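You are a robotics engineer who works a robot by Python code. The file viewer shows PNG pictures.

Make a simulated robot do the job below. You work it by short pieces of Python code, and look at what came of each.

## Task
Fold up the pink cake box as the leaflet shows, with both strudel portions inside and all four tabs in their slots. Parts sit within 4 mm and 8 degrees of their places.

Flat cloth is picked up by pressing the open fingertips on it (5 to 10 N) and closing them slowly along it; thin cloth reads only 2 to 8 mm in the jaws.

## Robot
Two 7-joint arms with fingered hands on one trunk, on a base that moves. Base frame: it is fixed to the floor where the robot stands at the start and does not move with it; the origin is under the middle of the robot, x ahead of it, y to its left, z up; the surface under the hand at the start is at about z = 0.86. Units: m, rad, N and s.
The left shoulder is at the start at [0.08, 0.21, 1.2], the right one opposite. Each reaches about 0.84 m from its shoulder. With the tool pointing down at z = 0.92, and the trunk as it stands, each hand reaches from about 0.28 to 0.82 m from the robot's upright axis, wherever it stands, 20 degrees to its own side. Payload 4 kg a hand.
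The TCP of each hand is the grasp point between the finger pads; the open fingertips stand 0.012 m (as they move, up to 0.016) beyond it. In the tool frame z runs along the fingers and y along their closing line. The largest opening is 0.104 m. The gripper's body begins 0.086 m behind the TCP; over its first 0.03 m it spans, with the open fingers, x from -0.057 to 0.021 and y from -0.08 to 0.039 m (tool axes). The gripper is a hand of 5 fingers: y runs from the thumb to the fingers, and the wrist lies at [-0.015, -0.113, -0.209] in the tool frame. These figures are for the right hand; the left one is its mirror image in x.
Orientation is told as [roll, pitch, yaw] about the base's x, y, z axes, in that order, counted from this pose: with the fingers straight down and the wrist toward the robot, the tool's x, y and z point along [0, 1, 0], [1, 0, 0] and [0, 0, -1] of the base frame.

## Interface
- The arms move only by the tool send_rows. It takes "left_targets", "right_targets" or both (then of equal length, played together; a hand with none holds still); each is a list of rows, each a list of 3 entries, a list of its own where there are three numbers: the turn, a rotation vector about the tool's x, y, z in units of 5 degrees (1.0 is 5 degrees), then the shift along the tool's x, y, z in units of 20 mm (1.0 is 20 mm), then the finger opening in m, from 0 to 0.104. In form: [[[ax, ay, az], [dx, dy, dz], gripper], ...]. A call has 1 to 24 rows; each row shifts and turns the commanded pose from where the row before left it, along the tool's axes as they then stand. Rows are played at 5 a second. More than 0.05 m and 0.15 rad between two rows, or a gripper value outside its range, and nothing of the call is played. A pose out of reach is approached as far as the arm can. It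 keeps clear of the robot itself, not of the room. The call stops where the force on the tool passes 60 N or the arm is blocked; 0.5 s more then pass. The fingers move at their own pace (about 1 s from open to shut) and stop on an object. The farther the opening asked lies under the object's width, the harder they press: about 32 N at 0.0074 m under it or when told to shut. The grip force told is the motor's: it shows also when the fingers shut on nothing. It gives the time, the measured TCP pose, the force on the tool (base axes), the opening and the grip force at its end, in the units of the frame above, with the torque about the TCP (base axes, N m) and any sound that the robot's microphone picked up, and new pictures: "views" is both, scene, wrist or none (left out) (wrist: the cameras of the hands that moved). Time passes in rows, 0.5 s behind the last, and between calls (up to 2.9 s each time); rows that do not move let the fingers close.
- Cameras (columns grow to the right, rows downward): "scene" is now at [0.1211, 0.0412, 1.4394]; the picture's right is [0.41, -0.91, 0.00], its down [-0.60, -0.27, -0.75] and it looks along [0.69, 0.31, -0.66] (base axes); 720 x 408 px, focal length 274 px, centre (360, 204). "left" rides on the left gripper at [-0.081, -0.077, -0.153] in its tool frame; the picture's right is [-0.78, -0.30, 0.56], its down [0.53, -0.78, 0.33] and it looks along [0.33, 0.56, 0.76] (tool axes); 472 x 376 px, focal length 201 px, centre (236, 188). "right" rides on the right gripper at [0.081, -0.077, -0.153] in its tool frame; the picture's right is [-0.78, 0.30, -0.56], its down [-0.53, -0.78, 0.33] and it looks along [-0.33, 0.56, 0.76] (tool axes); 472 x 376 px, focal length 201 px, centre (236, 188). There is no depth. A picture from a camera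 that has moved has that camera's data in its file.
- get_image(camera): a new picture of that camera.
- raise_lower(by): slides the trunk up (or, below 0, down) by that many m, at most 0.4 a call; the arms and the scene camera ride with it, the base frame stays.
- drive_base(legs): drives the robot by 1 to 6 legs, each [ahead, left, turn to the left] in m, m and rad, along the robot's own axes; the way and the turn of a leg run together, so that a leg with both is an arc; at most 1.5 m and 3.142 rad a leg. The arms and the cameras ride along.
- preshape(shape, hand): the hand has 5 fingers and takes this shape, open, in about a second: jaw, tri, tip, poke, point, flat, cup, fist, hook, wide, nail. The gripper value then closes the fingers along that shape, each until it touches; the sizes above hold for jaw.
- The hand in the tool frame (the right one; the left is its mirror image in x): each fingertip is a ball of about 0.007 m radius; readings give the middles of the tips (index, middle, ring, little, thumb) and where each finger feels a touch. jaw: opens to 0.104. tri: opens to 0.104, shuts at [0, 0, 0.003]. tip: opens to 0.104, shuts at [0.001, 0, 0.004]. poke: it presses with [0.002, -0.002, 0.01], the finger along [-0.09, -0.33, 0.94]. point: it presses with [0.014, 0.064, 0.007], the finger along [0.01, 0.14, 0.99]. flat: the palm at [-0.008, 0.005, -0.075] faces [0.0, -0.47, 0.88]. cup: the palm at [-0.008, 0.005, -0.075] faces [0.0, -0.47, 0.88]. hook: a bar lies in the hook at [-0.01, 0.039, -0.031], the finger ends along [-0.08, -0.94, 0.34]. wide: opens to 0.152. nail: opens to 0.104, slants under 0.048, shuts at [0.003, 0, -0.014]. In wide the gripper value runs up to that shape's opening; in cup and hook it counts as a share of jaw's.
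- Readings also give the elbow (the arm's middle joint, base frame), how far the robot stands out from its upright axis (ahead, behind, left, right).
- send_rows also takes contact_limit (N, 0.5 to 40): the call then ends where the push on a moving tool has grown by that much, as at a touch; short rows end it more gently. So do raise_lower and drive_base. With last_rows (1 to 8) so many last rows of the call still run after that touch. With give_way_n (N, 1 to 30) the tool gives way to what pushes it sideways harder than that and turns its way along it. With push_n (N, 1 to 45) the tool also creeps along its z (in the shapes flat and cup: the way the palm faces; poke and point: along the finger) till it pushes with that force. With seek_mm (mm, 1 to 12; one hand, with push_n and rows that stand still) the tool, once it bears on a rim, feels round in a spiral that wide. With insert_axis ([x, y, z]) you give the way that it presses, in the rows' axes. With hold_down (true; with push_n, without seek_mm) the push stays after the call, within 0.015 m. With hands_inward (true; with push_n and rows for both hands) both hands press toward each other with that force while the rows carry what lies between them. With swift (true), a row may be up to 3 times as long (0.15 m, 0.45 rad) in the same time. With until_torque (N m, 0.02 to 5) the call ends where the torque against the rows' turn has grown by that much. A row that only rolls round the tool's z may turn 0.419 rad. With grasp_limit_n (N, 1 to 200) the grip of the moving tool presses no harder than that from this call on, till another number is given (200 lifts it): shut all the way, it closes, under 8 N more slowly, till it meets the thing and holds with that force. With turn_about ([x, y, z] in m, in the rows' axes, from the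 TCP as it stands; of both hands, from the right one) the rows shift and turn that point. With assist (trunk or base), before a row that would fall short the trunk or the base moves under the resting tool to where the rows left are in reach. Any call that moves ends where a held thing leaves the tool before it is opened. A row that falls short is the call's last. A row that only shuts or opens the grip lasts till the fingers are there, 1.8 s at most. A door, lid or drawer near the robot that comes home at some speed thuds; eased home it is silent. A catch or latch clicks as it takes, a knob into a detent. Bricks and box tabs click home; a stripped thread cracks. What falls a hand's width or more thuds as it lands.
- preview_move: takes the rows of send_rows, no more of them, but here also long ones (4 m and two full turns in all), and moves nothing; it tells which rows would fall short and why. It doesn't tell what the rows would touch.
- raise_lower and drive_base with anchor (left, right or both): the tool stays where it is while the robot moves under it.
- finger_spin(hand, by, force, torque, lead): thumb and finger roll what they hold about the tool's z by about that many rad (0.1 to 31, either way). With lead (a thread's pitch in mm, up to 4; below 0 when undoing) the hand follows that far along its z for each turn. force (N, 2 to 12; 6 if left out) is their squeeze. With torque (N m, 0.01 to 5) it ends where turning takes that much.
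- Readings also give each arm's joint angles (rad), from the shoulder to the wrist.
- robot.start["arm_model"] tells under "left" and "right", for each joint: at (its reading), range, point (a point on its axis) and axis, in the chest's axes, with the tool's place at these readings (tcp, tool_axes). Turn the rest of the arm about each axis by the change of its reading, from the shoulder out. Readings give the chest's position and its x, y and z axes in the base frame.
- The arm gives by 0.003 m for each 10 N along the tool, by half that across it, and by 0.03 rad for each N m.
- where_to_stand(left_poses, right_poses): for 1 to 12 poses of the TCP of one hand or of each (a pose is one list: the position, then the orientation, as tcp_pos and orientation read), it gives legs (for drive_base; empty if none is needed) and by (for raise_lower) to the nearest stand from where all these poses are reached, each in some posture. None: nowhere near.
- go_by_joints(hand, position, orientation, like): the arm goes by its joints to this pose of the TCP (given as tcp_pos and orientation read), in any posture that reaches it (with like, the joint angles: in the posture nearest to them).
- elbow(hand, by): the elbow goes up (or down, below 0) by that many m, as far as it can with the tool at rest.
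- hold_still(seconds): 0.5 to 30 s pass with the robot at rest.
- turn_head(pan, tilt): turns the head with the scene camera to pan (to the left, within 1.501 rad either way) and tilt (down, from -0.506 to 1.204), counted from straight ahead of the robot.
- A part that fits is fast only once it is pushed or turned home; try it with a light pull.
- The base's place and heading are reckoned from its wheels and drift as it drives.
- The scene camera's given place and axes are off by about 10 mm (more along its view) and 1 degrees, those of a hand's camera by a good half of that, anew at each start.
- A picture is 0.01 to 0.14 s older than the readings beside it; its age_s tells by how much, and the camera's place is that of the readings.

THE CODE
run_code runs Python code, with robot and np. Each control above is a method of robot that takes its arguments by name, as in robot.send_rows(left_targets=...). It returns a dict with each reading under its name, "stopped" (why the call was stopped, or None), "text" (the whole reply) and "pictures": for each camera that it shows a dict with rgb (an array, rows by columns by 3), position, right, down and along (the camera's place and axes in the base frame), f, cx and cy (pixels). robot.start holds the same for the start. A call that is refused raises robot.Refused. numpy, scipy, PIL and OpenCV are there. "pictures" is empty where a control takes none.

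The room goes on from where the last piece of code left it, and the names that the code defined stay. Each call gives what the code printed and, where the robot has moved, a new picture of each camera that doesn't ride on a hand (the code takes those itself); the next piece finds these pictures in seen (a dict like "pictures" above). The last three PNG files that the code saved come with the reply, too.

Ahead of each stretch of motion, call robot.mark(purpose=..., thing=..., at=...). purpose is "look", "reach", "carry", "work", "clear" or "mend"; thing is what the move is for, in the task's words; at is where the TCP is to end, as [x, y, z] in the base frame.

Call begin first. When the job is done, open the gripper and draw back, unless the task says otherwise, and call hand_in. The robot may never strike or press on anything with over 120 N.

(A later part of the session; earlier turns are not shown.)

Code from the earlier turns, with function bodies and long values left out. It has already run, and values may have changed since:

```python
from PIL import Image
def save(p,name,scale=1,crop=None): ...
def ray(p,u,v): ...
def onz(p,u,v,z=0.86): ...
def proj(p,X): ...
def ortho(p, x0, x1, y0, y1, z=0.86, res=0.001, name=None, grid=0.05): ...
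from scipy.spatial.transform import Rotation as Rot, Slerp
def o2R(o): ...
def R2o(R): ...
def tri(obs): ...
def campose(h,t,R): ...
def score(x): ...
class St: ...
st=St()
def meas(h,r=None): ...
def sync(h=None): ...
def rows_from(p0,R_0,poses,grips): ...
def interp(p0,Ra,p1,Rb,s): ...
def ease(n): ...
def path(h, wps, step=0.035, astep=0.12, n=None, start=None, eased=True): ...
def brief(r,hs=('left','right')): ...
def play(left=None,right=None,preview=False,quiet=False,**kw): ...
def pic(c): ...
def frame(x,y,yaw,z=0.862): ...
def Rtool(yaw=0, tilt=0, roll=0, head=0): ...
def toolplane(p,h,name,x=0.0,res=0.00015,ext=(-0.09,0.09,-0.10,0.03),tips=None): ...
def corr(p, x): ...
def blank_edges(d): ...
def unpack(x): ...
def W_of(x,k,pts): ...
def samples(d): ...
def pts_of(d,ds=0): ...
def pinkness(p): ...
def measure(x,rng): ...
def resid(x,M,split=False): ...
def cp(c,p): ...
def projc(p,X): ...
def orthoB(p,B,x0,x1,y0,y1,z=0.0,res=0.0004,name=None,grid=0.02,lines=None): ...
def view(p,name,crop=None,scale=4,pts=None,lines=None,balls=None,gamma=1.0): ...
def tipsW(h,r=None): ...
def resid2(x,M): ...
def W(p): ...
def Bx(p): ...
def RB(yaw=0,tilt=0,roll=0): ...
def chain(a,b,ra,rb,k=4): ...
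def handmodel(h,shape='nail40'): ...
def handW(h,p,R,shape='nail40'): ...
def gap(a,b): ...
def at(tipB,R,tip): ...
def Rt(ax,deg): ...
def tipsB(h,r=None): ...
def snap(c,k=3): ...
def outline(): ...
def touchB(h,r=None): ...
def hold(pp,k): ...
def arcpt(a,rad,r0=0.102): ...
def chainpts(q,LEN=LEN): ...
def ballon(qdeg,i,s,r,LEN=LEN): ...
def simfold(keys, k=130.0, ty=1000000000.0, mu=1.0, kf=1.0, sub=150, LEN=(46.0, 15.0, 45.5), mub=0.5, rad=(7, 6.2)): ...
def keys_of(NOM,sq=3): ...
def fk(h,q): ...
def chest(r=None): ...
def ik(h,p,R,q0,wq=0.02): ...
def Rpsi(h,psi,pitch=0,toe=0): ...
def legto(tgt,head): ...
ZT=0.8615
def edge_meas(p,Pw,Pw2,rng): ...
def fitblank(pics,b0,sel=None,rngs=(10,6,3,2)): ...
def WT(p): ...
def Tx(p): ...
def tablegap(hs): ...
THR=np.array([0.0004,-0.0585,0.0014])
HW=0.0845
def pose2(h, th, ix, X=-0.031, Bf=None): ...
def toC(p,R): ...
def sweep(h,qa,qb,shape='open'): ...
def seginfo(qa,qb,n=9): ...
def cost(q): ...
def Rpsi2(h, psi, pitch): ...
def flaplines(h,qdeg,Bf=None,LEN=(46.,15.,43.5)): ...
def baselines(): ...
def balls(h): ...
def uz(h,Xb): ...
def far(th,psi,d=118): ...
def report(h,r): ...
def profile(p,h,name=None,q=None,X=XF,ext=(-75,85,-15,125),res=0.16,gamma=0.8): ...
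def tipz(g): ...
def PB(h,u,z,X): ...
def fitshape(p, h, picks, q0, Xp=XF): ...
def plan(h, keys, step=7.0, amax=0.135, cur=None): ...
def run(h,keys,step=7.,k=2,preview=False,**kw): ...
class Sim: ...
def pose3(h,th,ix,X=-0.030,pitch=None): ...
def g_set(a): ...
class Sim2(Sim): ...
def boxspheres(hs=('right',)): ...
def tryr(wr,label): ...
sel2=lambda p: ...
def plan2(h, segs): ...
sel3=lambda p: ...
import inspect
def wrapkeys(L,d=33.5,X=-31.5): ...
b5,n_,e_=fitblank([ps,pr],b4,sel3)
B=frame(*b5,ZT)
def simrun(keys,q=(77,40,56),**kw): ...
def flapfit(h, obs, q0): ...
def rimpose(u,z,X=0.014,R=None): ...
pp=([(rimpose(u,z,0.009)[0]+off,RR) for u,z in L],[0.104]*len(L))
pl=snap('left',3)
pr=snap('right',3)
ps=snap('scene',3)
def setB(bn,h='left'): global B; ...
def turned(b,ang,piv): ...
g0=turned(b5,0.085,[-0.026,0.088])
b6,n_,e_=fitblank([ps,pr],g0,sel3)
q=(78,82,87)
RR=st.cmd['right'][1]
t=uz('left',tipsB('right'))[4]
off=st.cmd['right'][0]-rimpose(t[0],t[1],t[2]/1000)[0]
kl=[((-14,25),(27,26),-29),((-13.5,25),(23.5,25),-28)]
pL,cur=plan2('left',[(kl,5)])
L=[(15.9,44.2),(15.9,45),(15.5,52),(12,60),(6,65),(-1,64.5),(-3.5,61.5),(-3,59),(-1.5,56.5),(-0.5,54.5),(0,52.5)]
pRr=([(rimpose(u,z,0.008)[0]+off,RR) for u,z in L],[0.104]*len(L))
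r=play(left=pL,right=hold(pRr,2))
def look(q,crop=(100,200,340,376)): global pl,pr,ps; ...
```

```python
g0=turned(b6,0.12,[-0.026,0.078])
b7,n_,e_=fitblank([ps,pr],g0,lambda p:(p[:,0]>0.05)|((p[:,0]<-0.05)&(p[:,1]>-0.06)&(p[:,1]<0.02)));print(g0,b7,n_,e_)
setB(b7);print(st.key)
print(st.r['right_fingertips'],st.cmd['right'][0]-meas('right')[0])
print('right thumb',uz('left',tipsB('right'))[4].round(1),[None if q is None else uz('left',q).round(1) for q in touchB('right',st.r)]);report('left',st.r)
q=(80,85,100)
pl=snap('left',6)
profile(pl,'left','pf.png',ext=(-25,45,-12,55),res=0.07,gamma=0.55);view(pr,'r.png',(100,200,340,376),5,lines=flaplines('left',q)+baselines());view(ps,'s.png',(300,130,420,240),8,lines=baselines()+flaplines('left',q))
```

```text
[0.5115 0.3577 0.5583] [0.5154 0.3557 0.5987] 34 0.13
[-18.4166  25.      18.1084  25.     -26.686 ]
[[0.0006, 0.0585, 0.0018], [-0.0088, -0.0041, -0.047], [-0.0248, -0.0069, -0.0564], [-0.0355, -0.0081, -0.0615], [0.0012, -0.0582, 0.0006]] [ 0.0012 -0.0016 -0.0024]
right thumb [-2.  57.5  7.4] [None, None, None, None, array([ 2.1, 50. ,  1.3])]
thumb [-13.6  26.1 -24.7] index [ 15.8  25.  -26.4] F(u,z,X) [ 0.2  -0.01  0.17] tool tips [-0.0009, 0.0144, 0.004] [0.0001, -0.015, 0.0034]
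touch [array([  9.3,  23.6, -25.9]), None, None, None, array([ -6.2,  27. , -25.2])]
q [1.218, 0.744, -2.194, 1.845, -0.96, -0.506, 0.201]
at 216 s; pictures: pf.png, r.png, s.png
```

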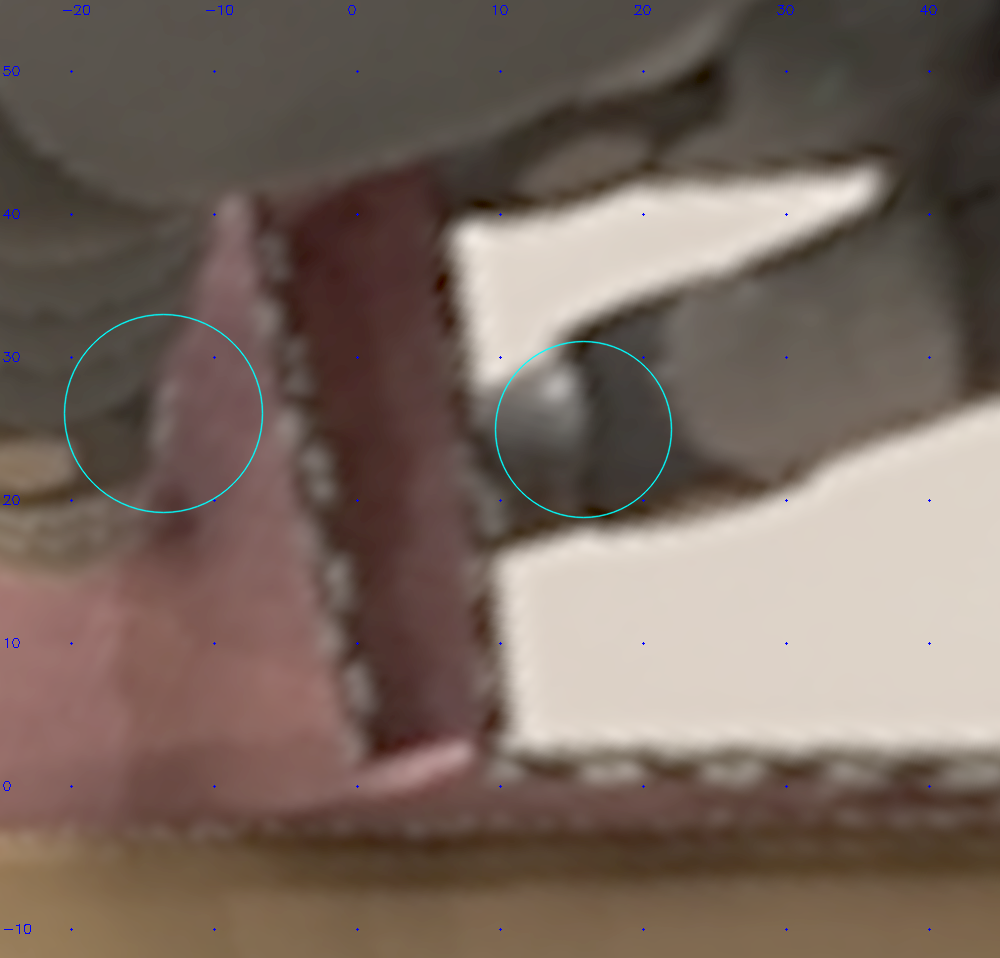

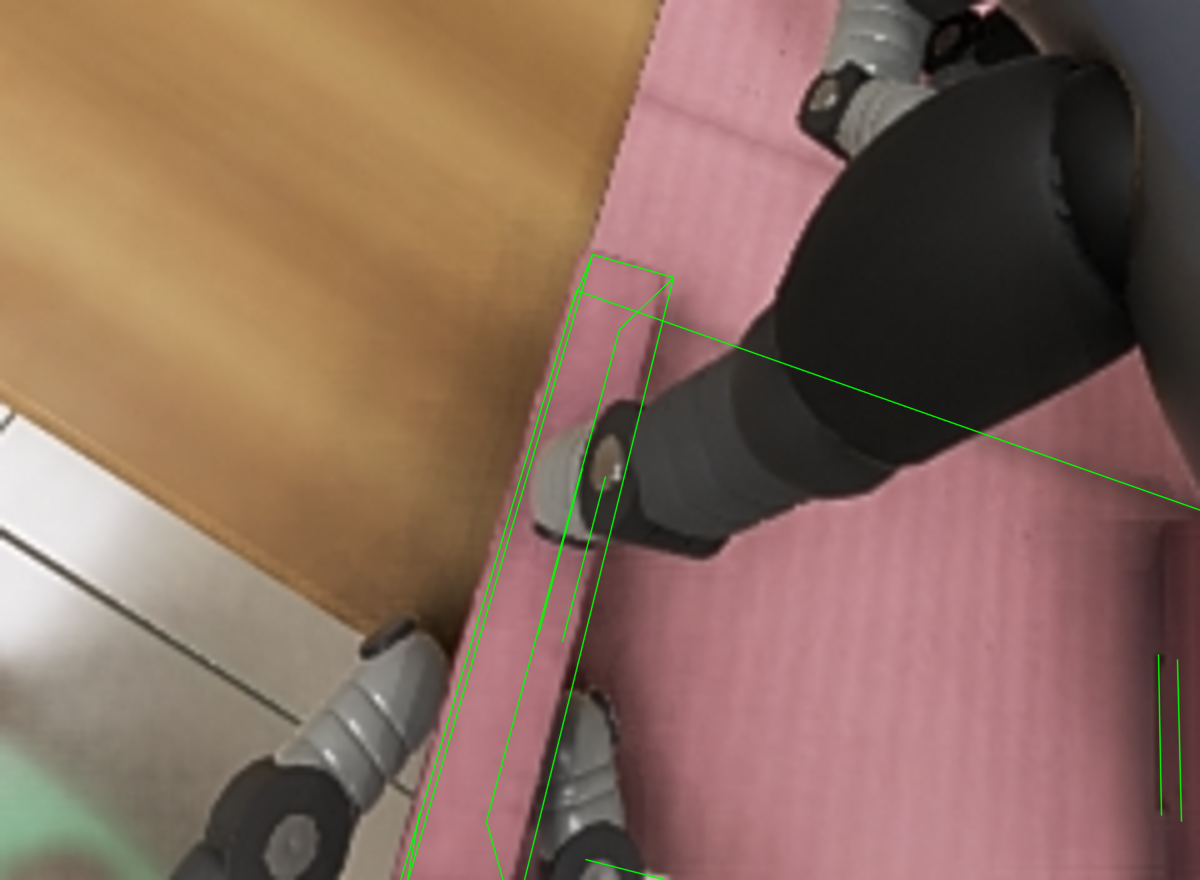

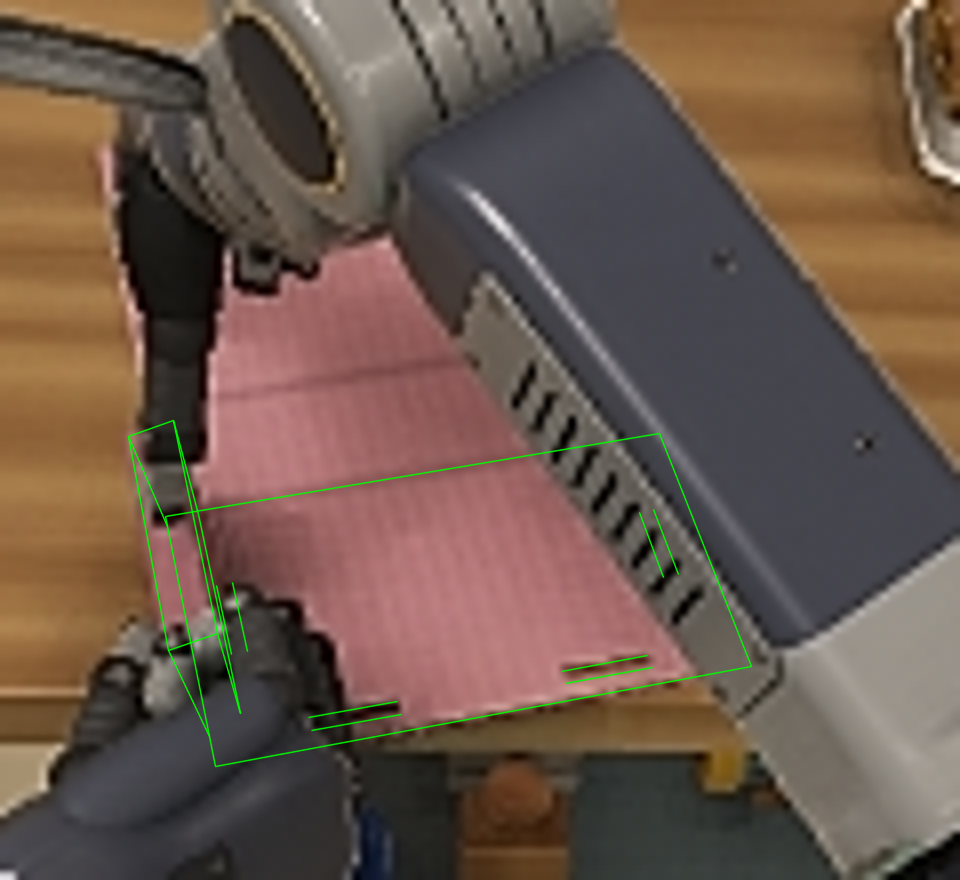

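```python
sync('left');pL0,RL=st.cmd['left']
dv=-B[1][:,1]*0.004
robot.mark(purpose='work',thing='left tab of the cake box',at=(pL0+dv).tolist())
r=play(left=([(pL0+dv*0.5,RL),(pL0+dv,RL),(pL0+dv,RL),(pL0+dv,RL)],[0.025]*4))
def look2():
    global pl,pr,ps
    print('right thumb',uz('left',tipsB('right'))[4].round(1),'F',st.r.get('right_mean force',st.r['right_wrist_force']));report('left',st.r)
    pl=snap('left',4);pr=snap('right',3)
    profile(pl,'left','pf.png',ext=(-25,45,-12,55),res=0.08,gamma=0.55);view(pr,'r.png',(100,200,340,376),4)
look2()
```

```text
t 216.5 stopped: None
  left p [0.4468, 0.4052, 0.8876] o [1.359, 0.002, -1.042] F [0.6, 0.5, 0.1] T [0.02, -0.04, -0.01] w 0.0247 gf 0.0
   left_mean force : [0.17, -0.1, -0.3]
   right_mean force : [-1.64, -0.72, 4.22]
   right_touch : [None, None, None, None, [-0.0063, -0.0628, 0.0082]]
   left joints allow a turn about the tool's z of : [3.316, -0.175]
right thumb [-0.6 58.   7.8] F [-1.64, -0.72, 4.22]
thumb [-14.2  25.8 -24.1] index [ 24.2  26.6 -26.1] F(u,z,X) [ 0.18 -0.3   0.08] tool tips [0.0004, 0.0191, 0.004] [-0.0006, -0.0194, 0.0035]
q [1.204, 0.738, -2.187, 1.843, -0.953, -0.513, 0.19]
at 217 s; pictures: scene, pf.png, r.png
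```

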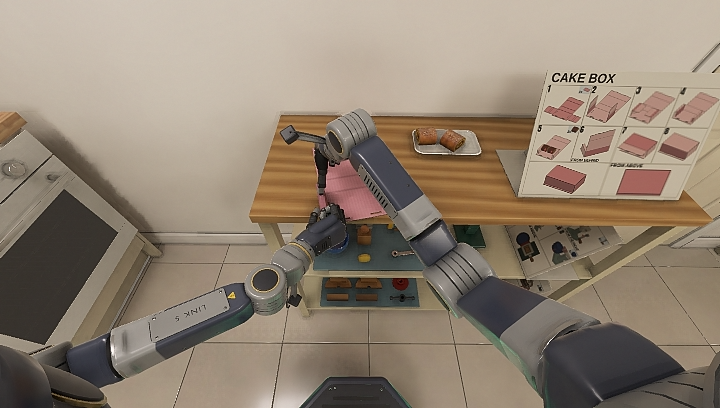

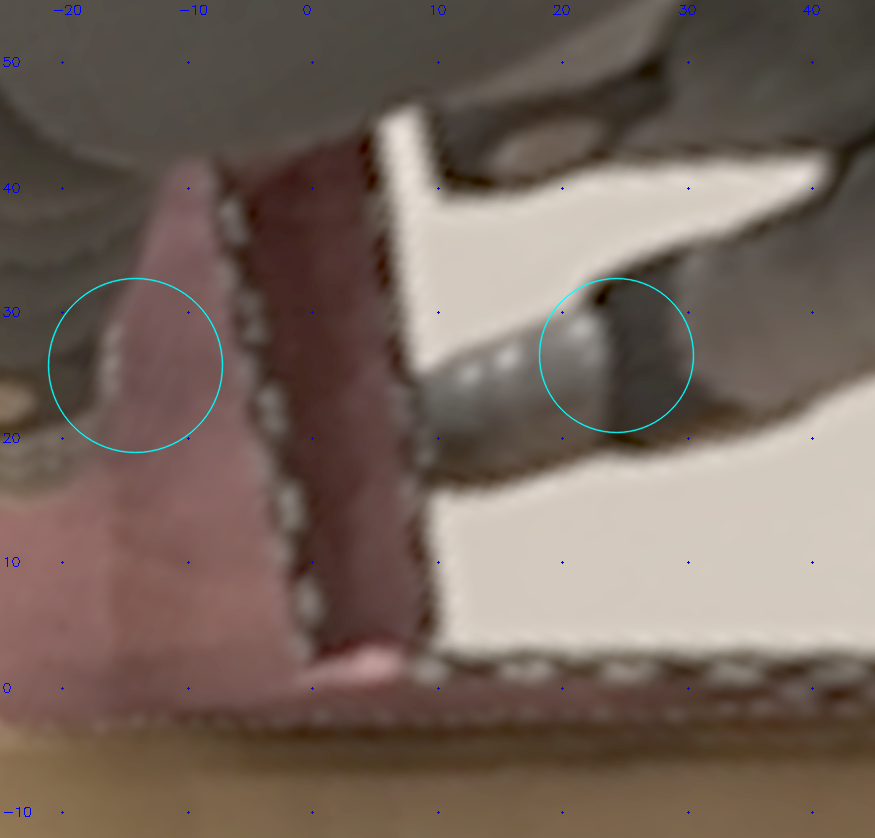

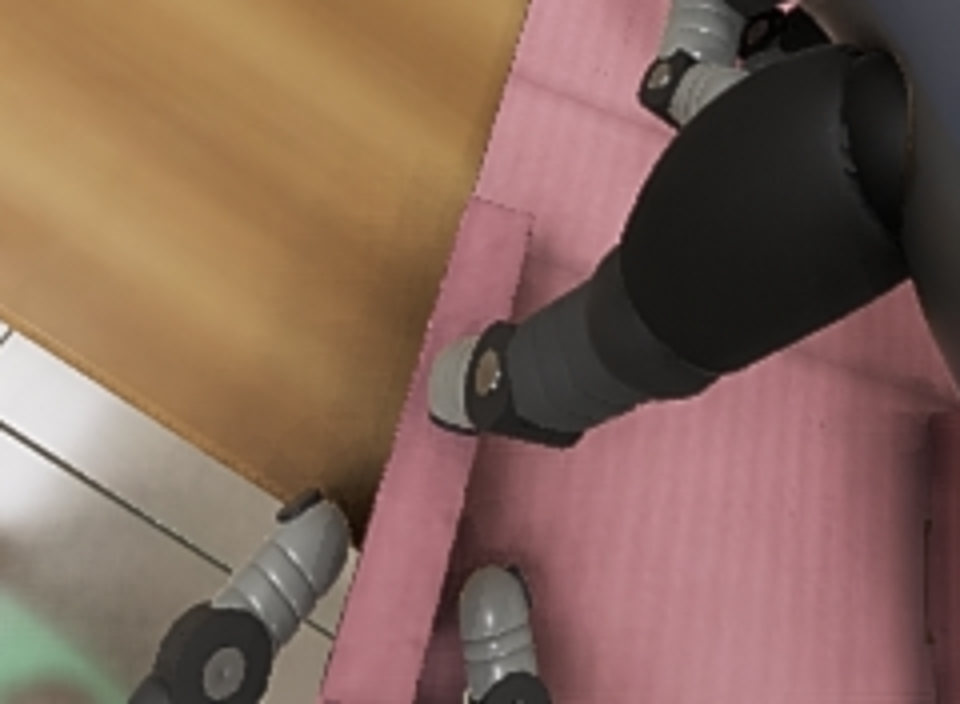

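```python
pL1,RL=st.cmd['left'];pR1,RR=st.cmd['right']
Yb=B[1][:,1];Z=np.array([0,0,1.])
LL=[3.5,6.5,6.5,6.5,6.5,6.5,6.5,6.5,6,5.5,5]
RZ=[0,0,1.5,3,4,4.5,4.5,2.5,0.5,-1.5,-3]
RU=[0,0,0,0,0,0,0,0.5,1,1.5,2.5]
pl_=([(pL1+Yb*a/1000,RL) for a in LL],[st.grip['left']]*len(LL))
pr_=([(pR1+Z*a/1000-Yb*b_/1000,RR) for a,b_ in zip(RZ,RU)],[0.104]*len(RZ))
robot.mark(purpose='work',thing='left tab of the cake box',at=pr_[0][-1][0].tolist())
r=play(left=pl_,right=hold(pr_,2))
look2()
```

```text
t 220.3 stopped: None
  left p [0.4433, 0.4095, 0.8862] o [1.359, 0.002, -1.042] F [0.1, -0.9, 0.2] T [-0.02, 0.02, 0.03] w 0.0242 gf 0.1
  right p [0.528, 0.4594, 0.9173] o [0.26, 0.001, 0.54] F [1.8, -0.2, 7.8] T [-0.24, 0.39, 0.02] w 0.094 gf 0.1
   left_mean force : [-0.16, -0.01, -0.04]
   right_mean force : [1.35, 0.89, 7.55]
   right_touch : [None, None, None, None, [-0.0038, -0.0607, 0.008]]
   left joints allow a turn about the tool's z of : [3.316, -0.175]
   right joints allow a turn about the tool's z of : [1.396, -1.571]
   heard : click
right thumb [ 0.7 55.4 14. ] F [1.35, 0.89, 7.55]
thumb [-20.9  25.1 -24.5] index [ 18.7  25.2 -26.6] F(u,z,X) [-0.08 -0.04 -0.14] tool tips [0.0004, 0.0191, 0.004] [0.0001, -0.0206, 0.0034]
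q [1.232, 0.745, -2.204, 1.848, -0.972, -0.501, 0.209]
at 221 s; pictures: scene, pf.png, r.png
```

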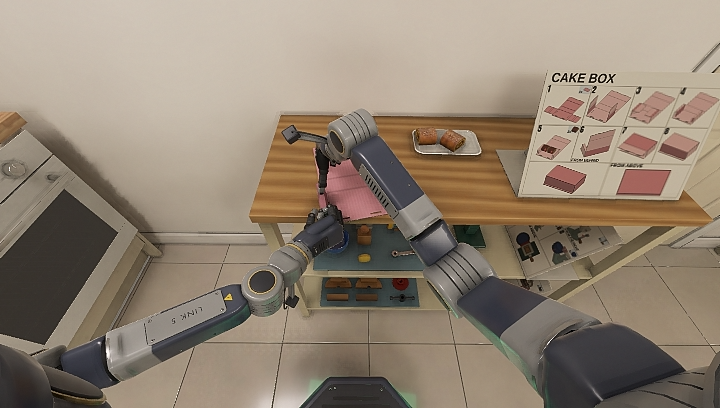

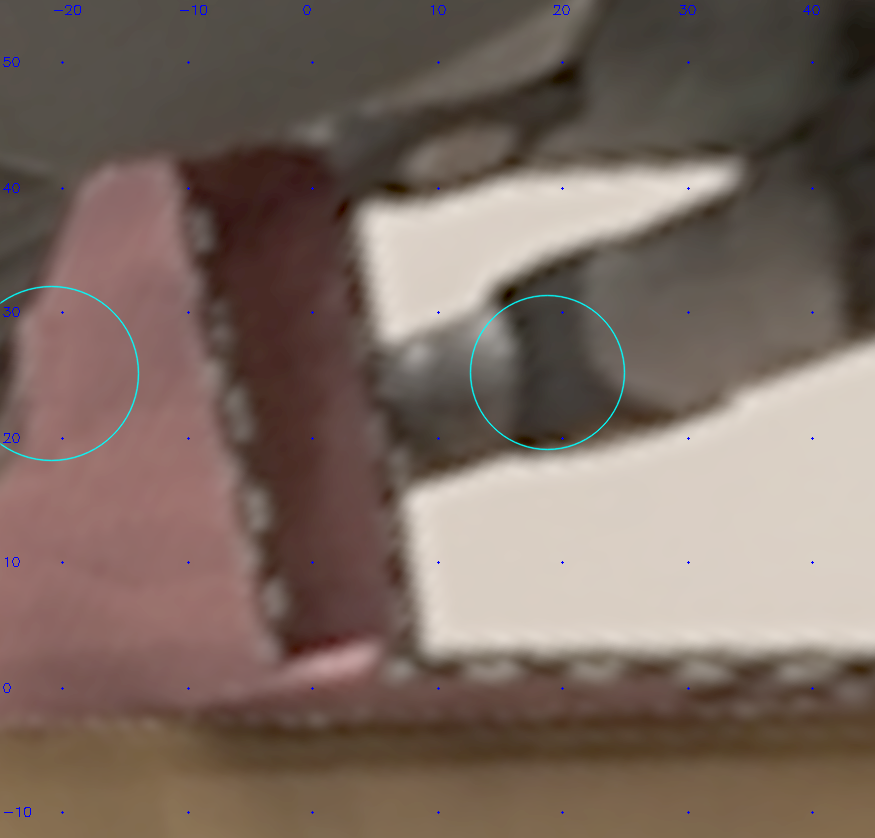

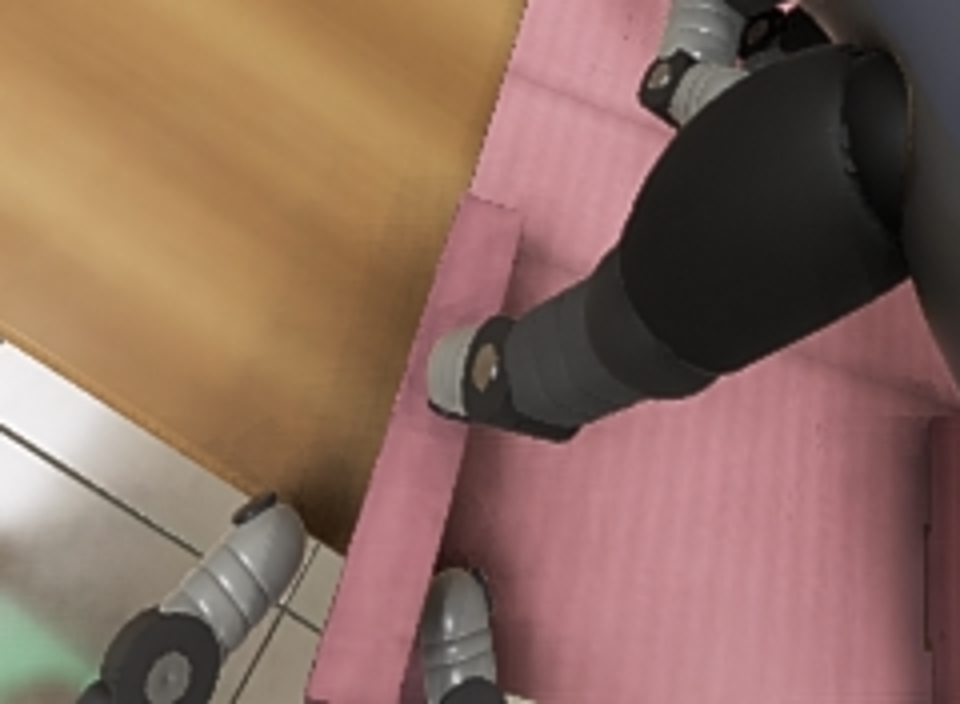

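```python
for n_ in ('b0','b1','b2','b3','b4','b5','b6','b7'):
    v=globals().get(n_)
    if v is not None and np.size(v)==3: print(n_,np.round(v,4),'TF',Tx([v[0],v[1],ZT]).round(4))
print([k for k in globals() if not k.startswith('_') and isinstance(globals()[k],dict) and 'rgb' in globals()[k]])
ps=snap('scene',6)
view(ps,'s.png',(400,115,495,170),12)
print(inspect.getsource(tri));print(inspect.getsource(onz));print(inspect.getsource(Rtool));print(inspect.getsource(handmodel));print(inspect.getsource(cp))
```

```text
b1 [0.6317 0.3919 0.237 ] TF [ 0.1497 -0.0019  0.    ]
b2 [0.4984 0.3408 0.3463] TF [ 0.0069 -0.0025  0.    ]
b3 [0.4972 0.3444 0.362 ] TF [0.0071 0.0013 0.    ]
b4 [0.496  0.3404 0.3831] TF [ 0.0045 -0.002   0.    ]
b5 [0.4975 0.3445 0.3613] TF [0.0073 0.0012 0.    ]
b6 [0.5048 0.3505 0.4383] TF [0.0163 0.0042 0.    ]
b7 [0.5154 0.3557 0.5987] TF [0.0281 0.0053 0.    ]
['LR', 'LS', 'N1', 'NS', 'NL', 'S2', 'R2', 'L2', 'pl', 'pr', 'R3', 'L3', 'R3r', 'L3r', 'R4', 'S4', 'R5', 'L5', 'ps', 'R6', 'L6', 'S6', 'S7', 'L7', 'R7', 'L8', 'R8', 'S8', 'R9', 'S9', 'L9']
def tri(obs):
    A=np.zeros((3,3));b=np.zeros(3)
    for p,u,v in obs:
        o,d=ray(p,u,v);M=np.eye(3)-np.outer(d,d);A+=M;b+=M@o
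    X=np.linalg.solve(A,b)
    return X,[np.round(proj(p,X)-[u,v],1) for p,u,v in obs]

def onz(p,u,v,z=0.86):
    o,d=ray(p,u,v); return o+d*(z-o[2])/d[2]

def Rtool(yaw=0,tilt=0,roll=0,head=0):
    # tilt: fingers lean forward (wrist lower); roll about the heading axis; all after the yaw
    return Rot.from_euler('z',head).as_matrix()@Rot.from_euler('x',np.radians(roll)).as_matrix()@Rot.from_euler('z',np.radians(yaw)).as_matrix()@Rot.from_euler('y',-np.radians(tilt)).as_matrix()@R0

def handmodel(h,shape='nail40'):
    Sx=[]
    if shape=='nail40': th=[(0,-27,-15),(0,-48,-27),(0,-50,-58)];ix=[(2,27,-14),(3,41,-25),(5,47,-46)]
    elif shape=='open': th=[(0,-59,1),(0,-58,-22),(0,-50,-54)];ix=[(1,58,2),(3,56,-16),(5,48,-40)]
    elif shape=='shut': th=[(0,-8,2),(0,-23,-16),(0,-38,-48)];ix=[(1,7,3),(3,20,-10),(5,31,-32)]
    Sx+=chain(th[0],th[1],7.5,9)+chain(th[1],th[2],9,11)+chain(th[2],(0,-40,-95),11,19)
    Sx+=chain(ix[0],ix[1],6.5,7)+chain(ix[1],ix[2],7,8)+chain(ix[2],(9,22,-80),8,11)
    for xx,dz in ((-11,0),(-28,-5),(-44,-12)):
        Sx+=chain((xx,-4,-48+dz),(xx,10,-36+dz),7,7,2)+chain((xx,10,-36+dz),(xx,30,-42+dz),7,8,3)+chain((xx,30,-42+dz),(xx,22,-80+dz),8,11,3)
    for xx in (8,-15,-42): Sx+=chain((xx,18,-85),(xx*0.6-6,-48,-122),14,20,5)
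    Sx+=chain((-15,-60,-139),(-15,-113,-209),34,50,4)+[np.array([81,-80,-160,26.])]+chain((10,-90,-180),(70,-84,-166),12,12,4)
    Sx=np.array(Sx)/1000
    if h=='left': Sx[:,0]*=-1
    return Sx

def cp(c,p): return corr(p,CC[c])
at 223 s; pictures: s.png
```

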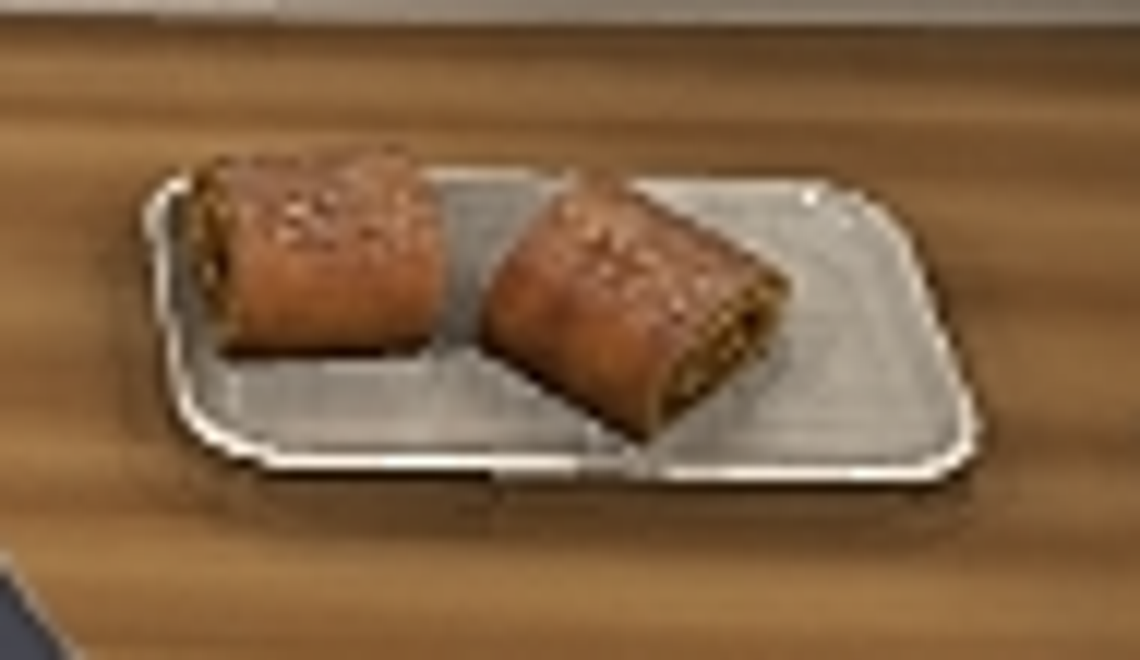

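```python
pL1,RL=st.cmd['left'];pR1,RR=st.cmd['right']
LL=[-2,-4,-6,-7,-7,-7,-7,-7,-7]
RZ=[1,1.5,1.5,1.5,3,9,20,34,44]
RU=[2.5,5.5,8.5,11,11.5,11.5,12,16,22]
pl_=([(pL1+Yb*a/1000,RL) for a in LL],[st.grip['left']]*len(LL))
pr_=([(pR1+Z*a/1000-Yb*b_/1000,RR) for a,b_ in zip(RZ,RU)],[0.104]*len(RZ))
robot.mark(purpose='clear',thing='left double wall of the cake box',at=pr_[0][-1][0].tolist())
r=play(left=pl_,right=hold(pr_,1))
sync()
pl=snap('left',4);pr=snap('right',3);ps=snap('scene',3)
b8,n_,e_=fitblank([ps,pr],b7,lambda p:(p[:,0]>0.05)|((p[:,0]<-0.05)&(p[:,1]>-0.06)&(p[:,1]<0.02)));print(b7,b8,n_,e_)
setB(b8);report('left',r)
profile(pl,'left','pf.png',ext=(-25,45,-12,55),res=0.08,gamma=0.55,q=(90,90,90));view(pr,'r.png',(100,150,400,376),4,lines=flaplines('left',(90,90,90)));view(pl,'l.png',None,2.5)
```

```text
t 225.5 stopped: None
  left p [0.448, 0.4025, 0.8884] o [1.359, 0.002, -1.042] F [0.0, -0.2, 0.5] T [0.0, -0.02, -0.04] w 0.0242 gf 0.1
  right p [0.5379, 0.4405, 0.959] o [0.259, -0.009, 0.539] F [-0.2, 0.1, -0.4] T [-0.01, -0.01, -0.02] w 0.0985 gf 0.1
   left joints allow a turn about the tool's z of : [3.316, -0.175]
   right joints allow a turn about the tool's z of : [1.571, -1.571]
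[0.5154 0.3557 0.5987] [0.5174 0.3552 0.5907] 66 0.49
thumb [-13.7  27.3 -26.7] index [ 25.9  27.4 -28.5] F(u,z,X) [ 0.17  0.5  -0.11] tool tips [0.0004, 0.0191, 0.004] [0.0001, -0.0206, 0.0034]
q [1.197, 0.733, -2.185, 1.84, -0.951, -0.517, 0.187]
at 226 s; pictures: scene, pf.png, r.png, l.png
```

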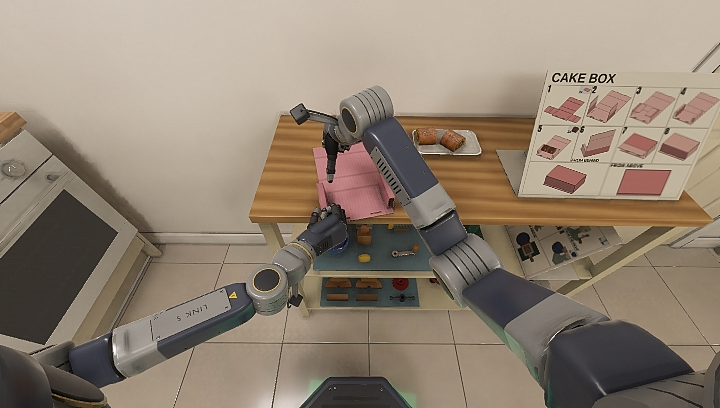

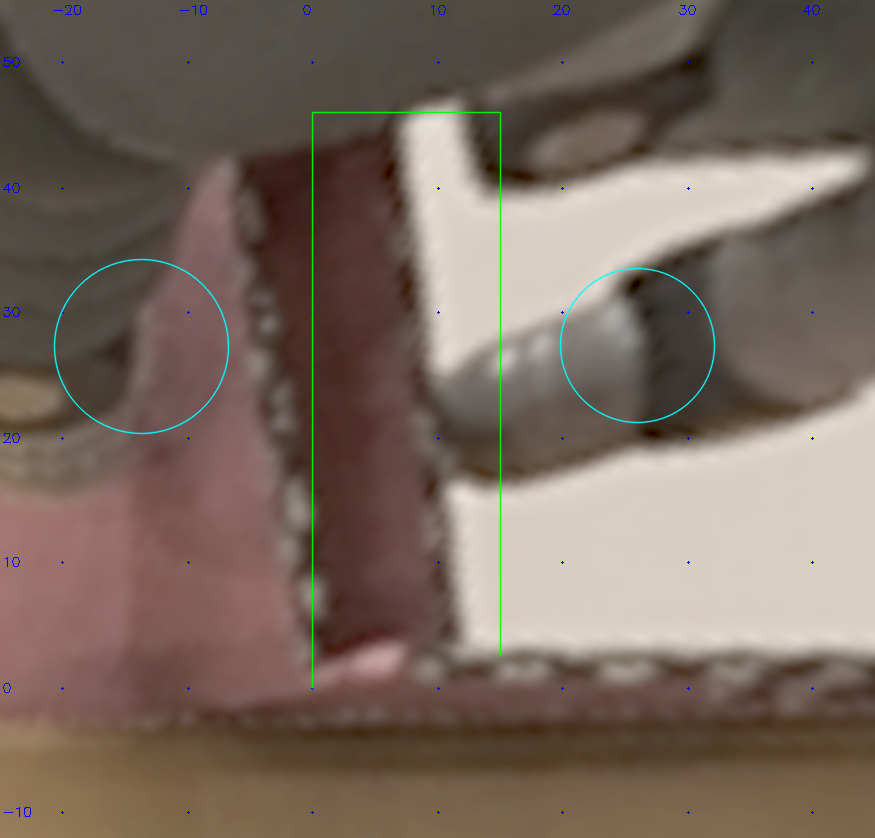

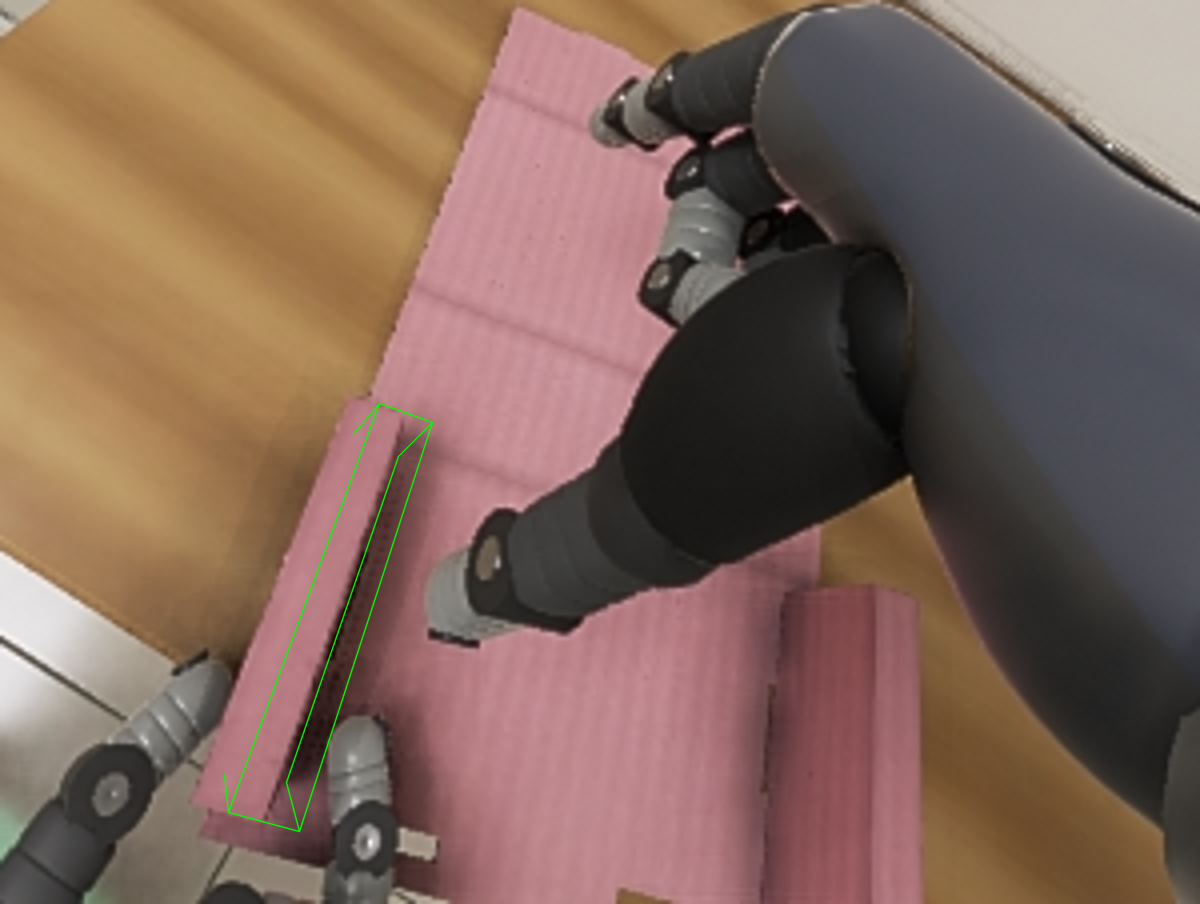

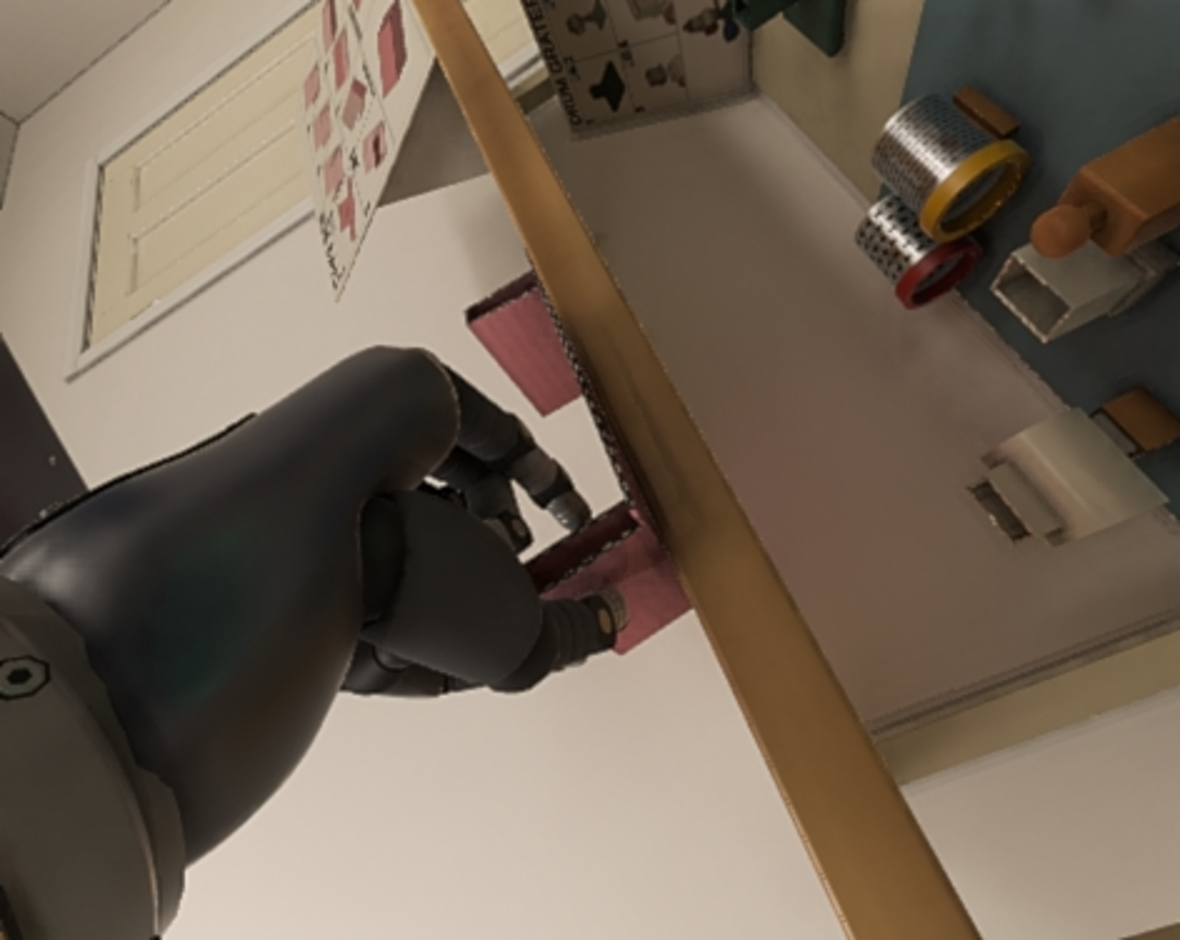

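```python
pl=snap('left',8);pr=snap('right',6)
view(pr,'r.png',(130,230,350,376),6,lines=flaplines('right',(90,90,90))+flaplines('left',(83,92,95))+baselines(),gamma=0.8)
profile(pl,'right','pf.png',ext=(-25,45,-12,55),res=0.08,gamma=0.55,q=(90,90,90))
view(pl,'l.png',(170,90,290,270),7,gamma=0.6)
```

```text
at 226 s; pictures: r.png, pf.png, l.png
```

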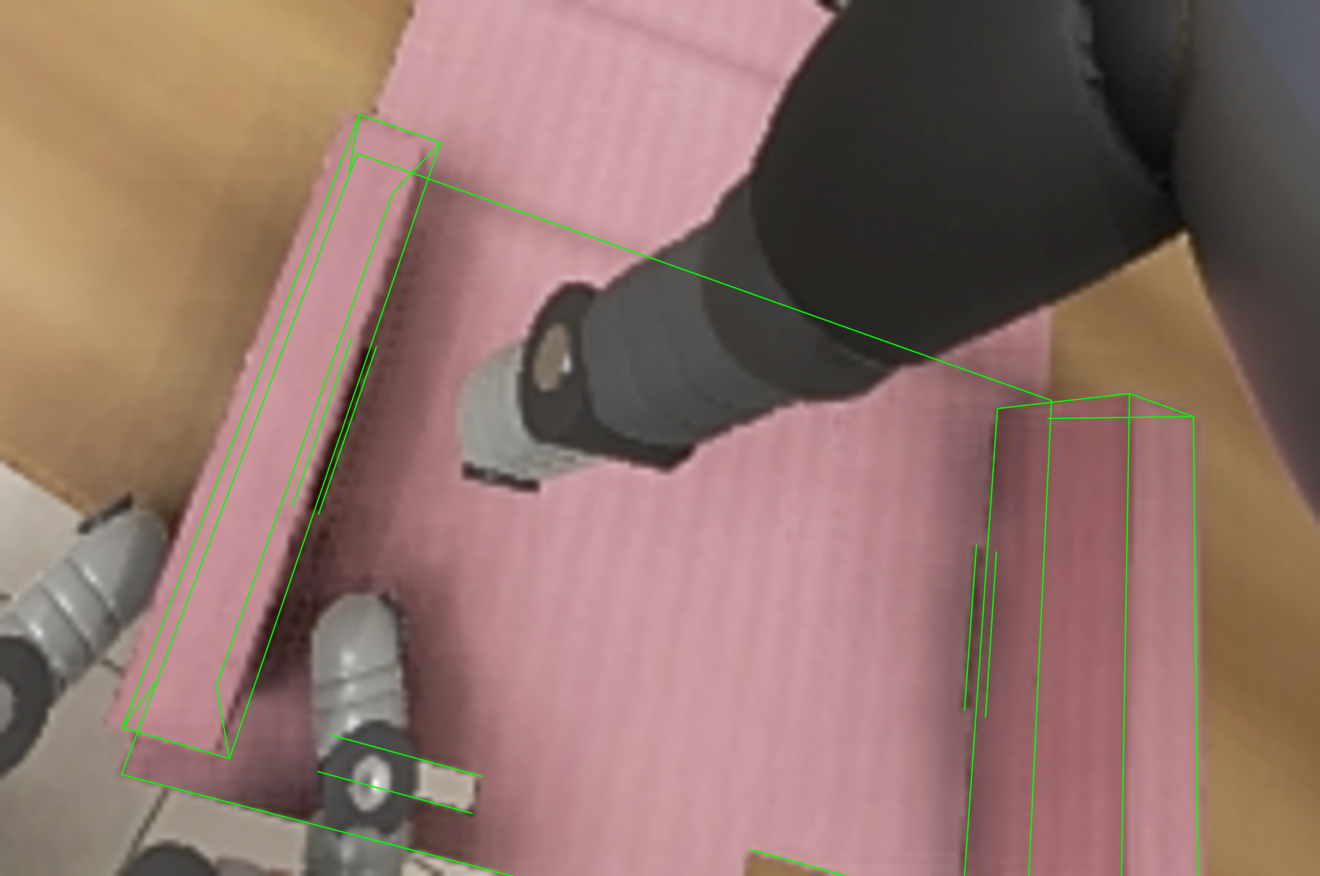

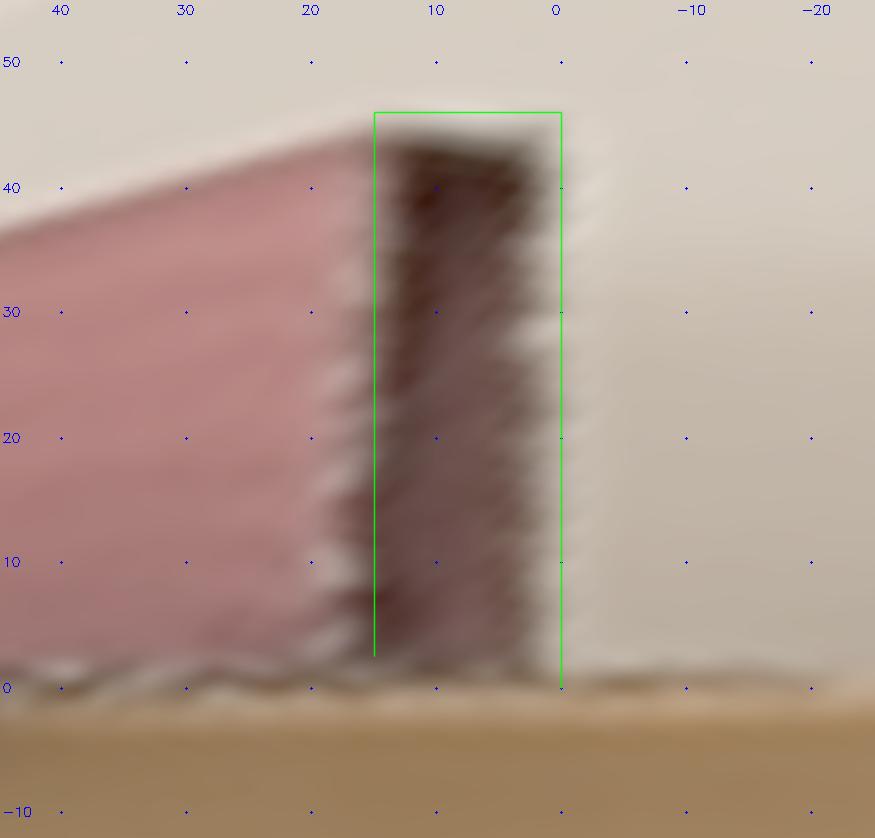

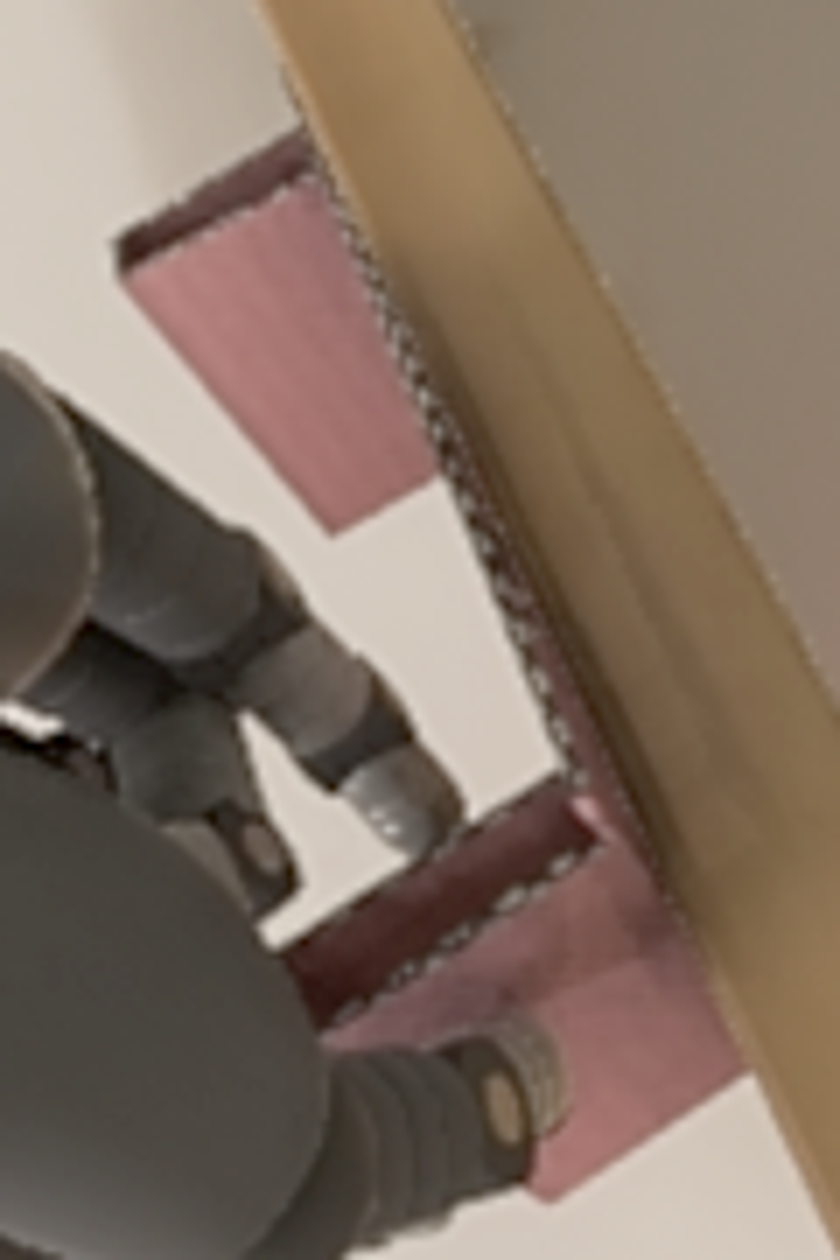

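```python
pR1,RR=st.cmd['right']
tgt=at([0.010,0.004,0.0088],RR,THR)
mid=at([0.012,0.025,0.06],RR,THR)
robot.mark(purpose='reach',thing='base of the cake box',at=tgt.tolist())
pp=path('right',[(mid,RR,None),(tgt+[0,0,0.012],RR,None),(tgt,RR,None)],step=0.025)
r=play(right=pp);print((tipsB('right')[[0,4]]*1000).round(1))
r=robot.send_rows(right_targets=[[[0,0,0],[0,0,0],0.104]]*4,push_n=10,hold_down=True);st.r=r;brief(r,('right',));sync('right')
print((tipsB('right')[[0,4]]*1000).round(1))
pL1,RL=st.cmd['left'];Yb=B[1][:,1]
LL=[(4,3),(9,5),(14,6),(19,6),(23,5),(23,5),(23,5),(17,6),(9,5),(2,3),(-1,1)]
pl_=([(pL1-Yb*a/1000+Z*b_/1000,RL) for a,b_ in LL],[st.grip['left']]*len(LL))
robot.mark(purpose='work',thing='left double wall of the cake box',at=pl_[0][4][0].tolist())
r=play(left=(pl_[0][:6],pl_[1][:6]));report('left',r)
pl=snap('left',2);im1=profile(pl,'left',None,ext=(-25,55,-12,55),res=0.12,gamma=0.55,q=(90,90,90))
r=play(left=(pl_[0][7:],pl_[1][7:]));report('left',r)
pl=snap('left',4);pr=snap('right',3)
im2=profile(pl,'left',None,ext=(-25,55,-12,55),res=0.12,gamma=0.55,q=(90,90,90))
Image.fromarray(np.hstack([im1,im2])).save('pf.png');view(pr,'r.png',None,2.5,lines=flaplines('left',(90,90,90)))
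```

```text
t 227.1 stopped: None
  right p [0.5763, 0.3941, 0.8711] o [0.259, -0.009, 0.539] F [-0.2, 0.8, 0.7] T [0.01, 0.06, 0.03] w 0.0985 gf 0.1
   right_touch : [None, None, None, None, [-0.0026, -0.06, 0.0083]]
   right joints allow a turn about the tool's z of : [1.571, -1.396]
[[129.1  -2.5   8.5]
 [ 10.6   2.4   7.4]]
t 228.4 stopped: None
  right p [0.5767, 0.3932, 0.8707] o [0.258, 0.003, 0.543] F [0.0, -1.8, 11.7] T [-0.36, 0.51, 0.2] w 0.0959 gf 0.0
   left_mean force : [-0.12, -0.15, -0.02]
   right_mean force : [0.97, -0.96, 7.69]
   right_still pressing with : 10
   right_touch : [[-0.0026, 0.0594, 0.008], None, None, None, [-0.0065, -0.0658, 0.0071]]
   right joints allow a turn about the tool's z of : [1.571, -1.396]
[[129.8  -4.2   7.5]
 [ 10.4   1.2   7.7]]
t 230.1 stopped: None
  left p [0.4605, 0.3859, 0.8917] o [1.361, 0.002, -1.036] F [-4.1, 4.3, -2.1] T [-0.04, 0.0, 0.08] w 0.0235 gf 0.1
   left_touch : [None, None, None, None, [0.0, -0.0148, 0.0044]]
   right_still pressing with : 10
   right_touch : [[-0.0015, 0.0565, 0.0094], None, None, None, [-0.0064, -0.0638, 0.0068]]
   left joints allow a turn about the tool's z of : [3.491, -0.175]
thumb [  6.3  31.9 -26.2] index [ 46.7  30.7 -27.2] F(u,z,X) [-5.85 -2.1  -1.01] tool tips [0.0004, 0.0191, 0.004] [0.0012, -0.0213, 0.0026]
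touch [None, None, None, None, array([ 12.8,  30.3, -25. ])]
q [1.086, 0.703, -2.115, 1.82, -0.88, -0.572, 0.117]
t 231.6 stopped: None
  left p [0.448, 0.4042, 0.8886] o [1.36, 0.001, -1.044] F [1.4, -3.0, 1.2] T [0.01, 0.01, 0.0] w 0.0277 gf 0.1
   left_touch : [[0.0002, 0.0173, 0.0037], None, None, None, None]
   right_still pressing with : 10
   right_touch : [[-0.0008, 0.0582, 0.0079], None, None, None, [-0.0011, -0.0653, 0.0082]]
   left joints allow a turn about the tool's z of : [3.316, -0.175]
thumb [-14.1  27.2 -26.2] index [ 28.6  27.2 -27.5] F(u,z,X) [ 3.27  1.2  -0.51] tool tips [0.0, 0.0232, 0.0044] [-0.0003, -0.0195, 0.003]
touch [array([ 22.7,  27.5, -27.8]), None, None, None, None]
q [1.199, 0.733, -2.18, 1.836, -0.951, -0.508, 0.188]
at 232 s; pictures: scene, pf.png, r.png
```

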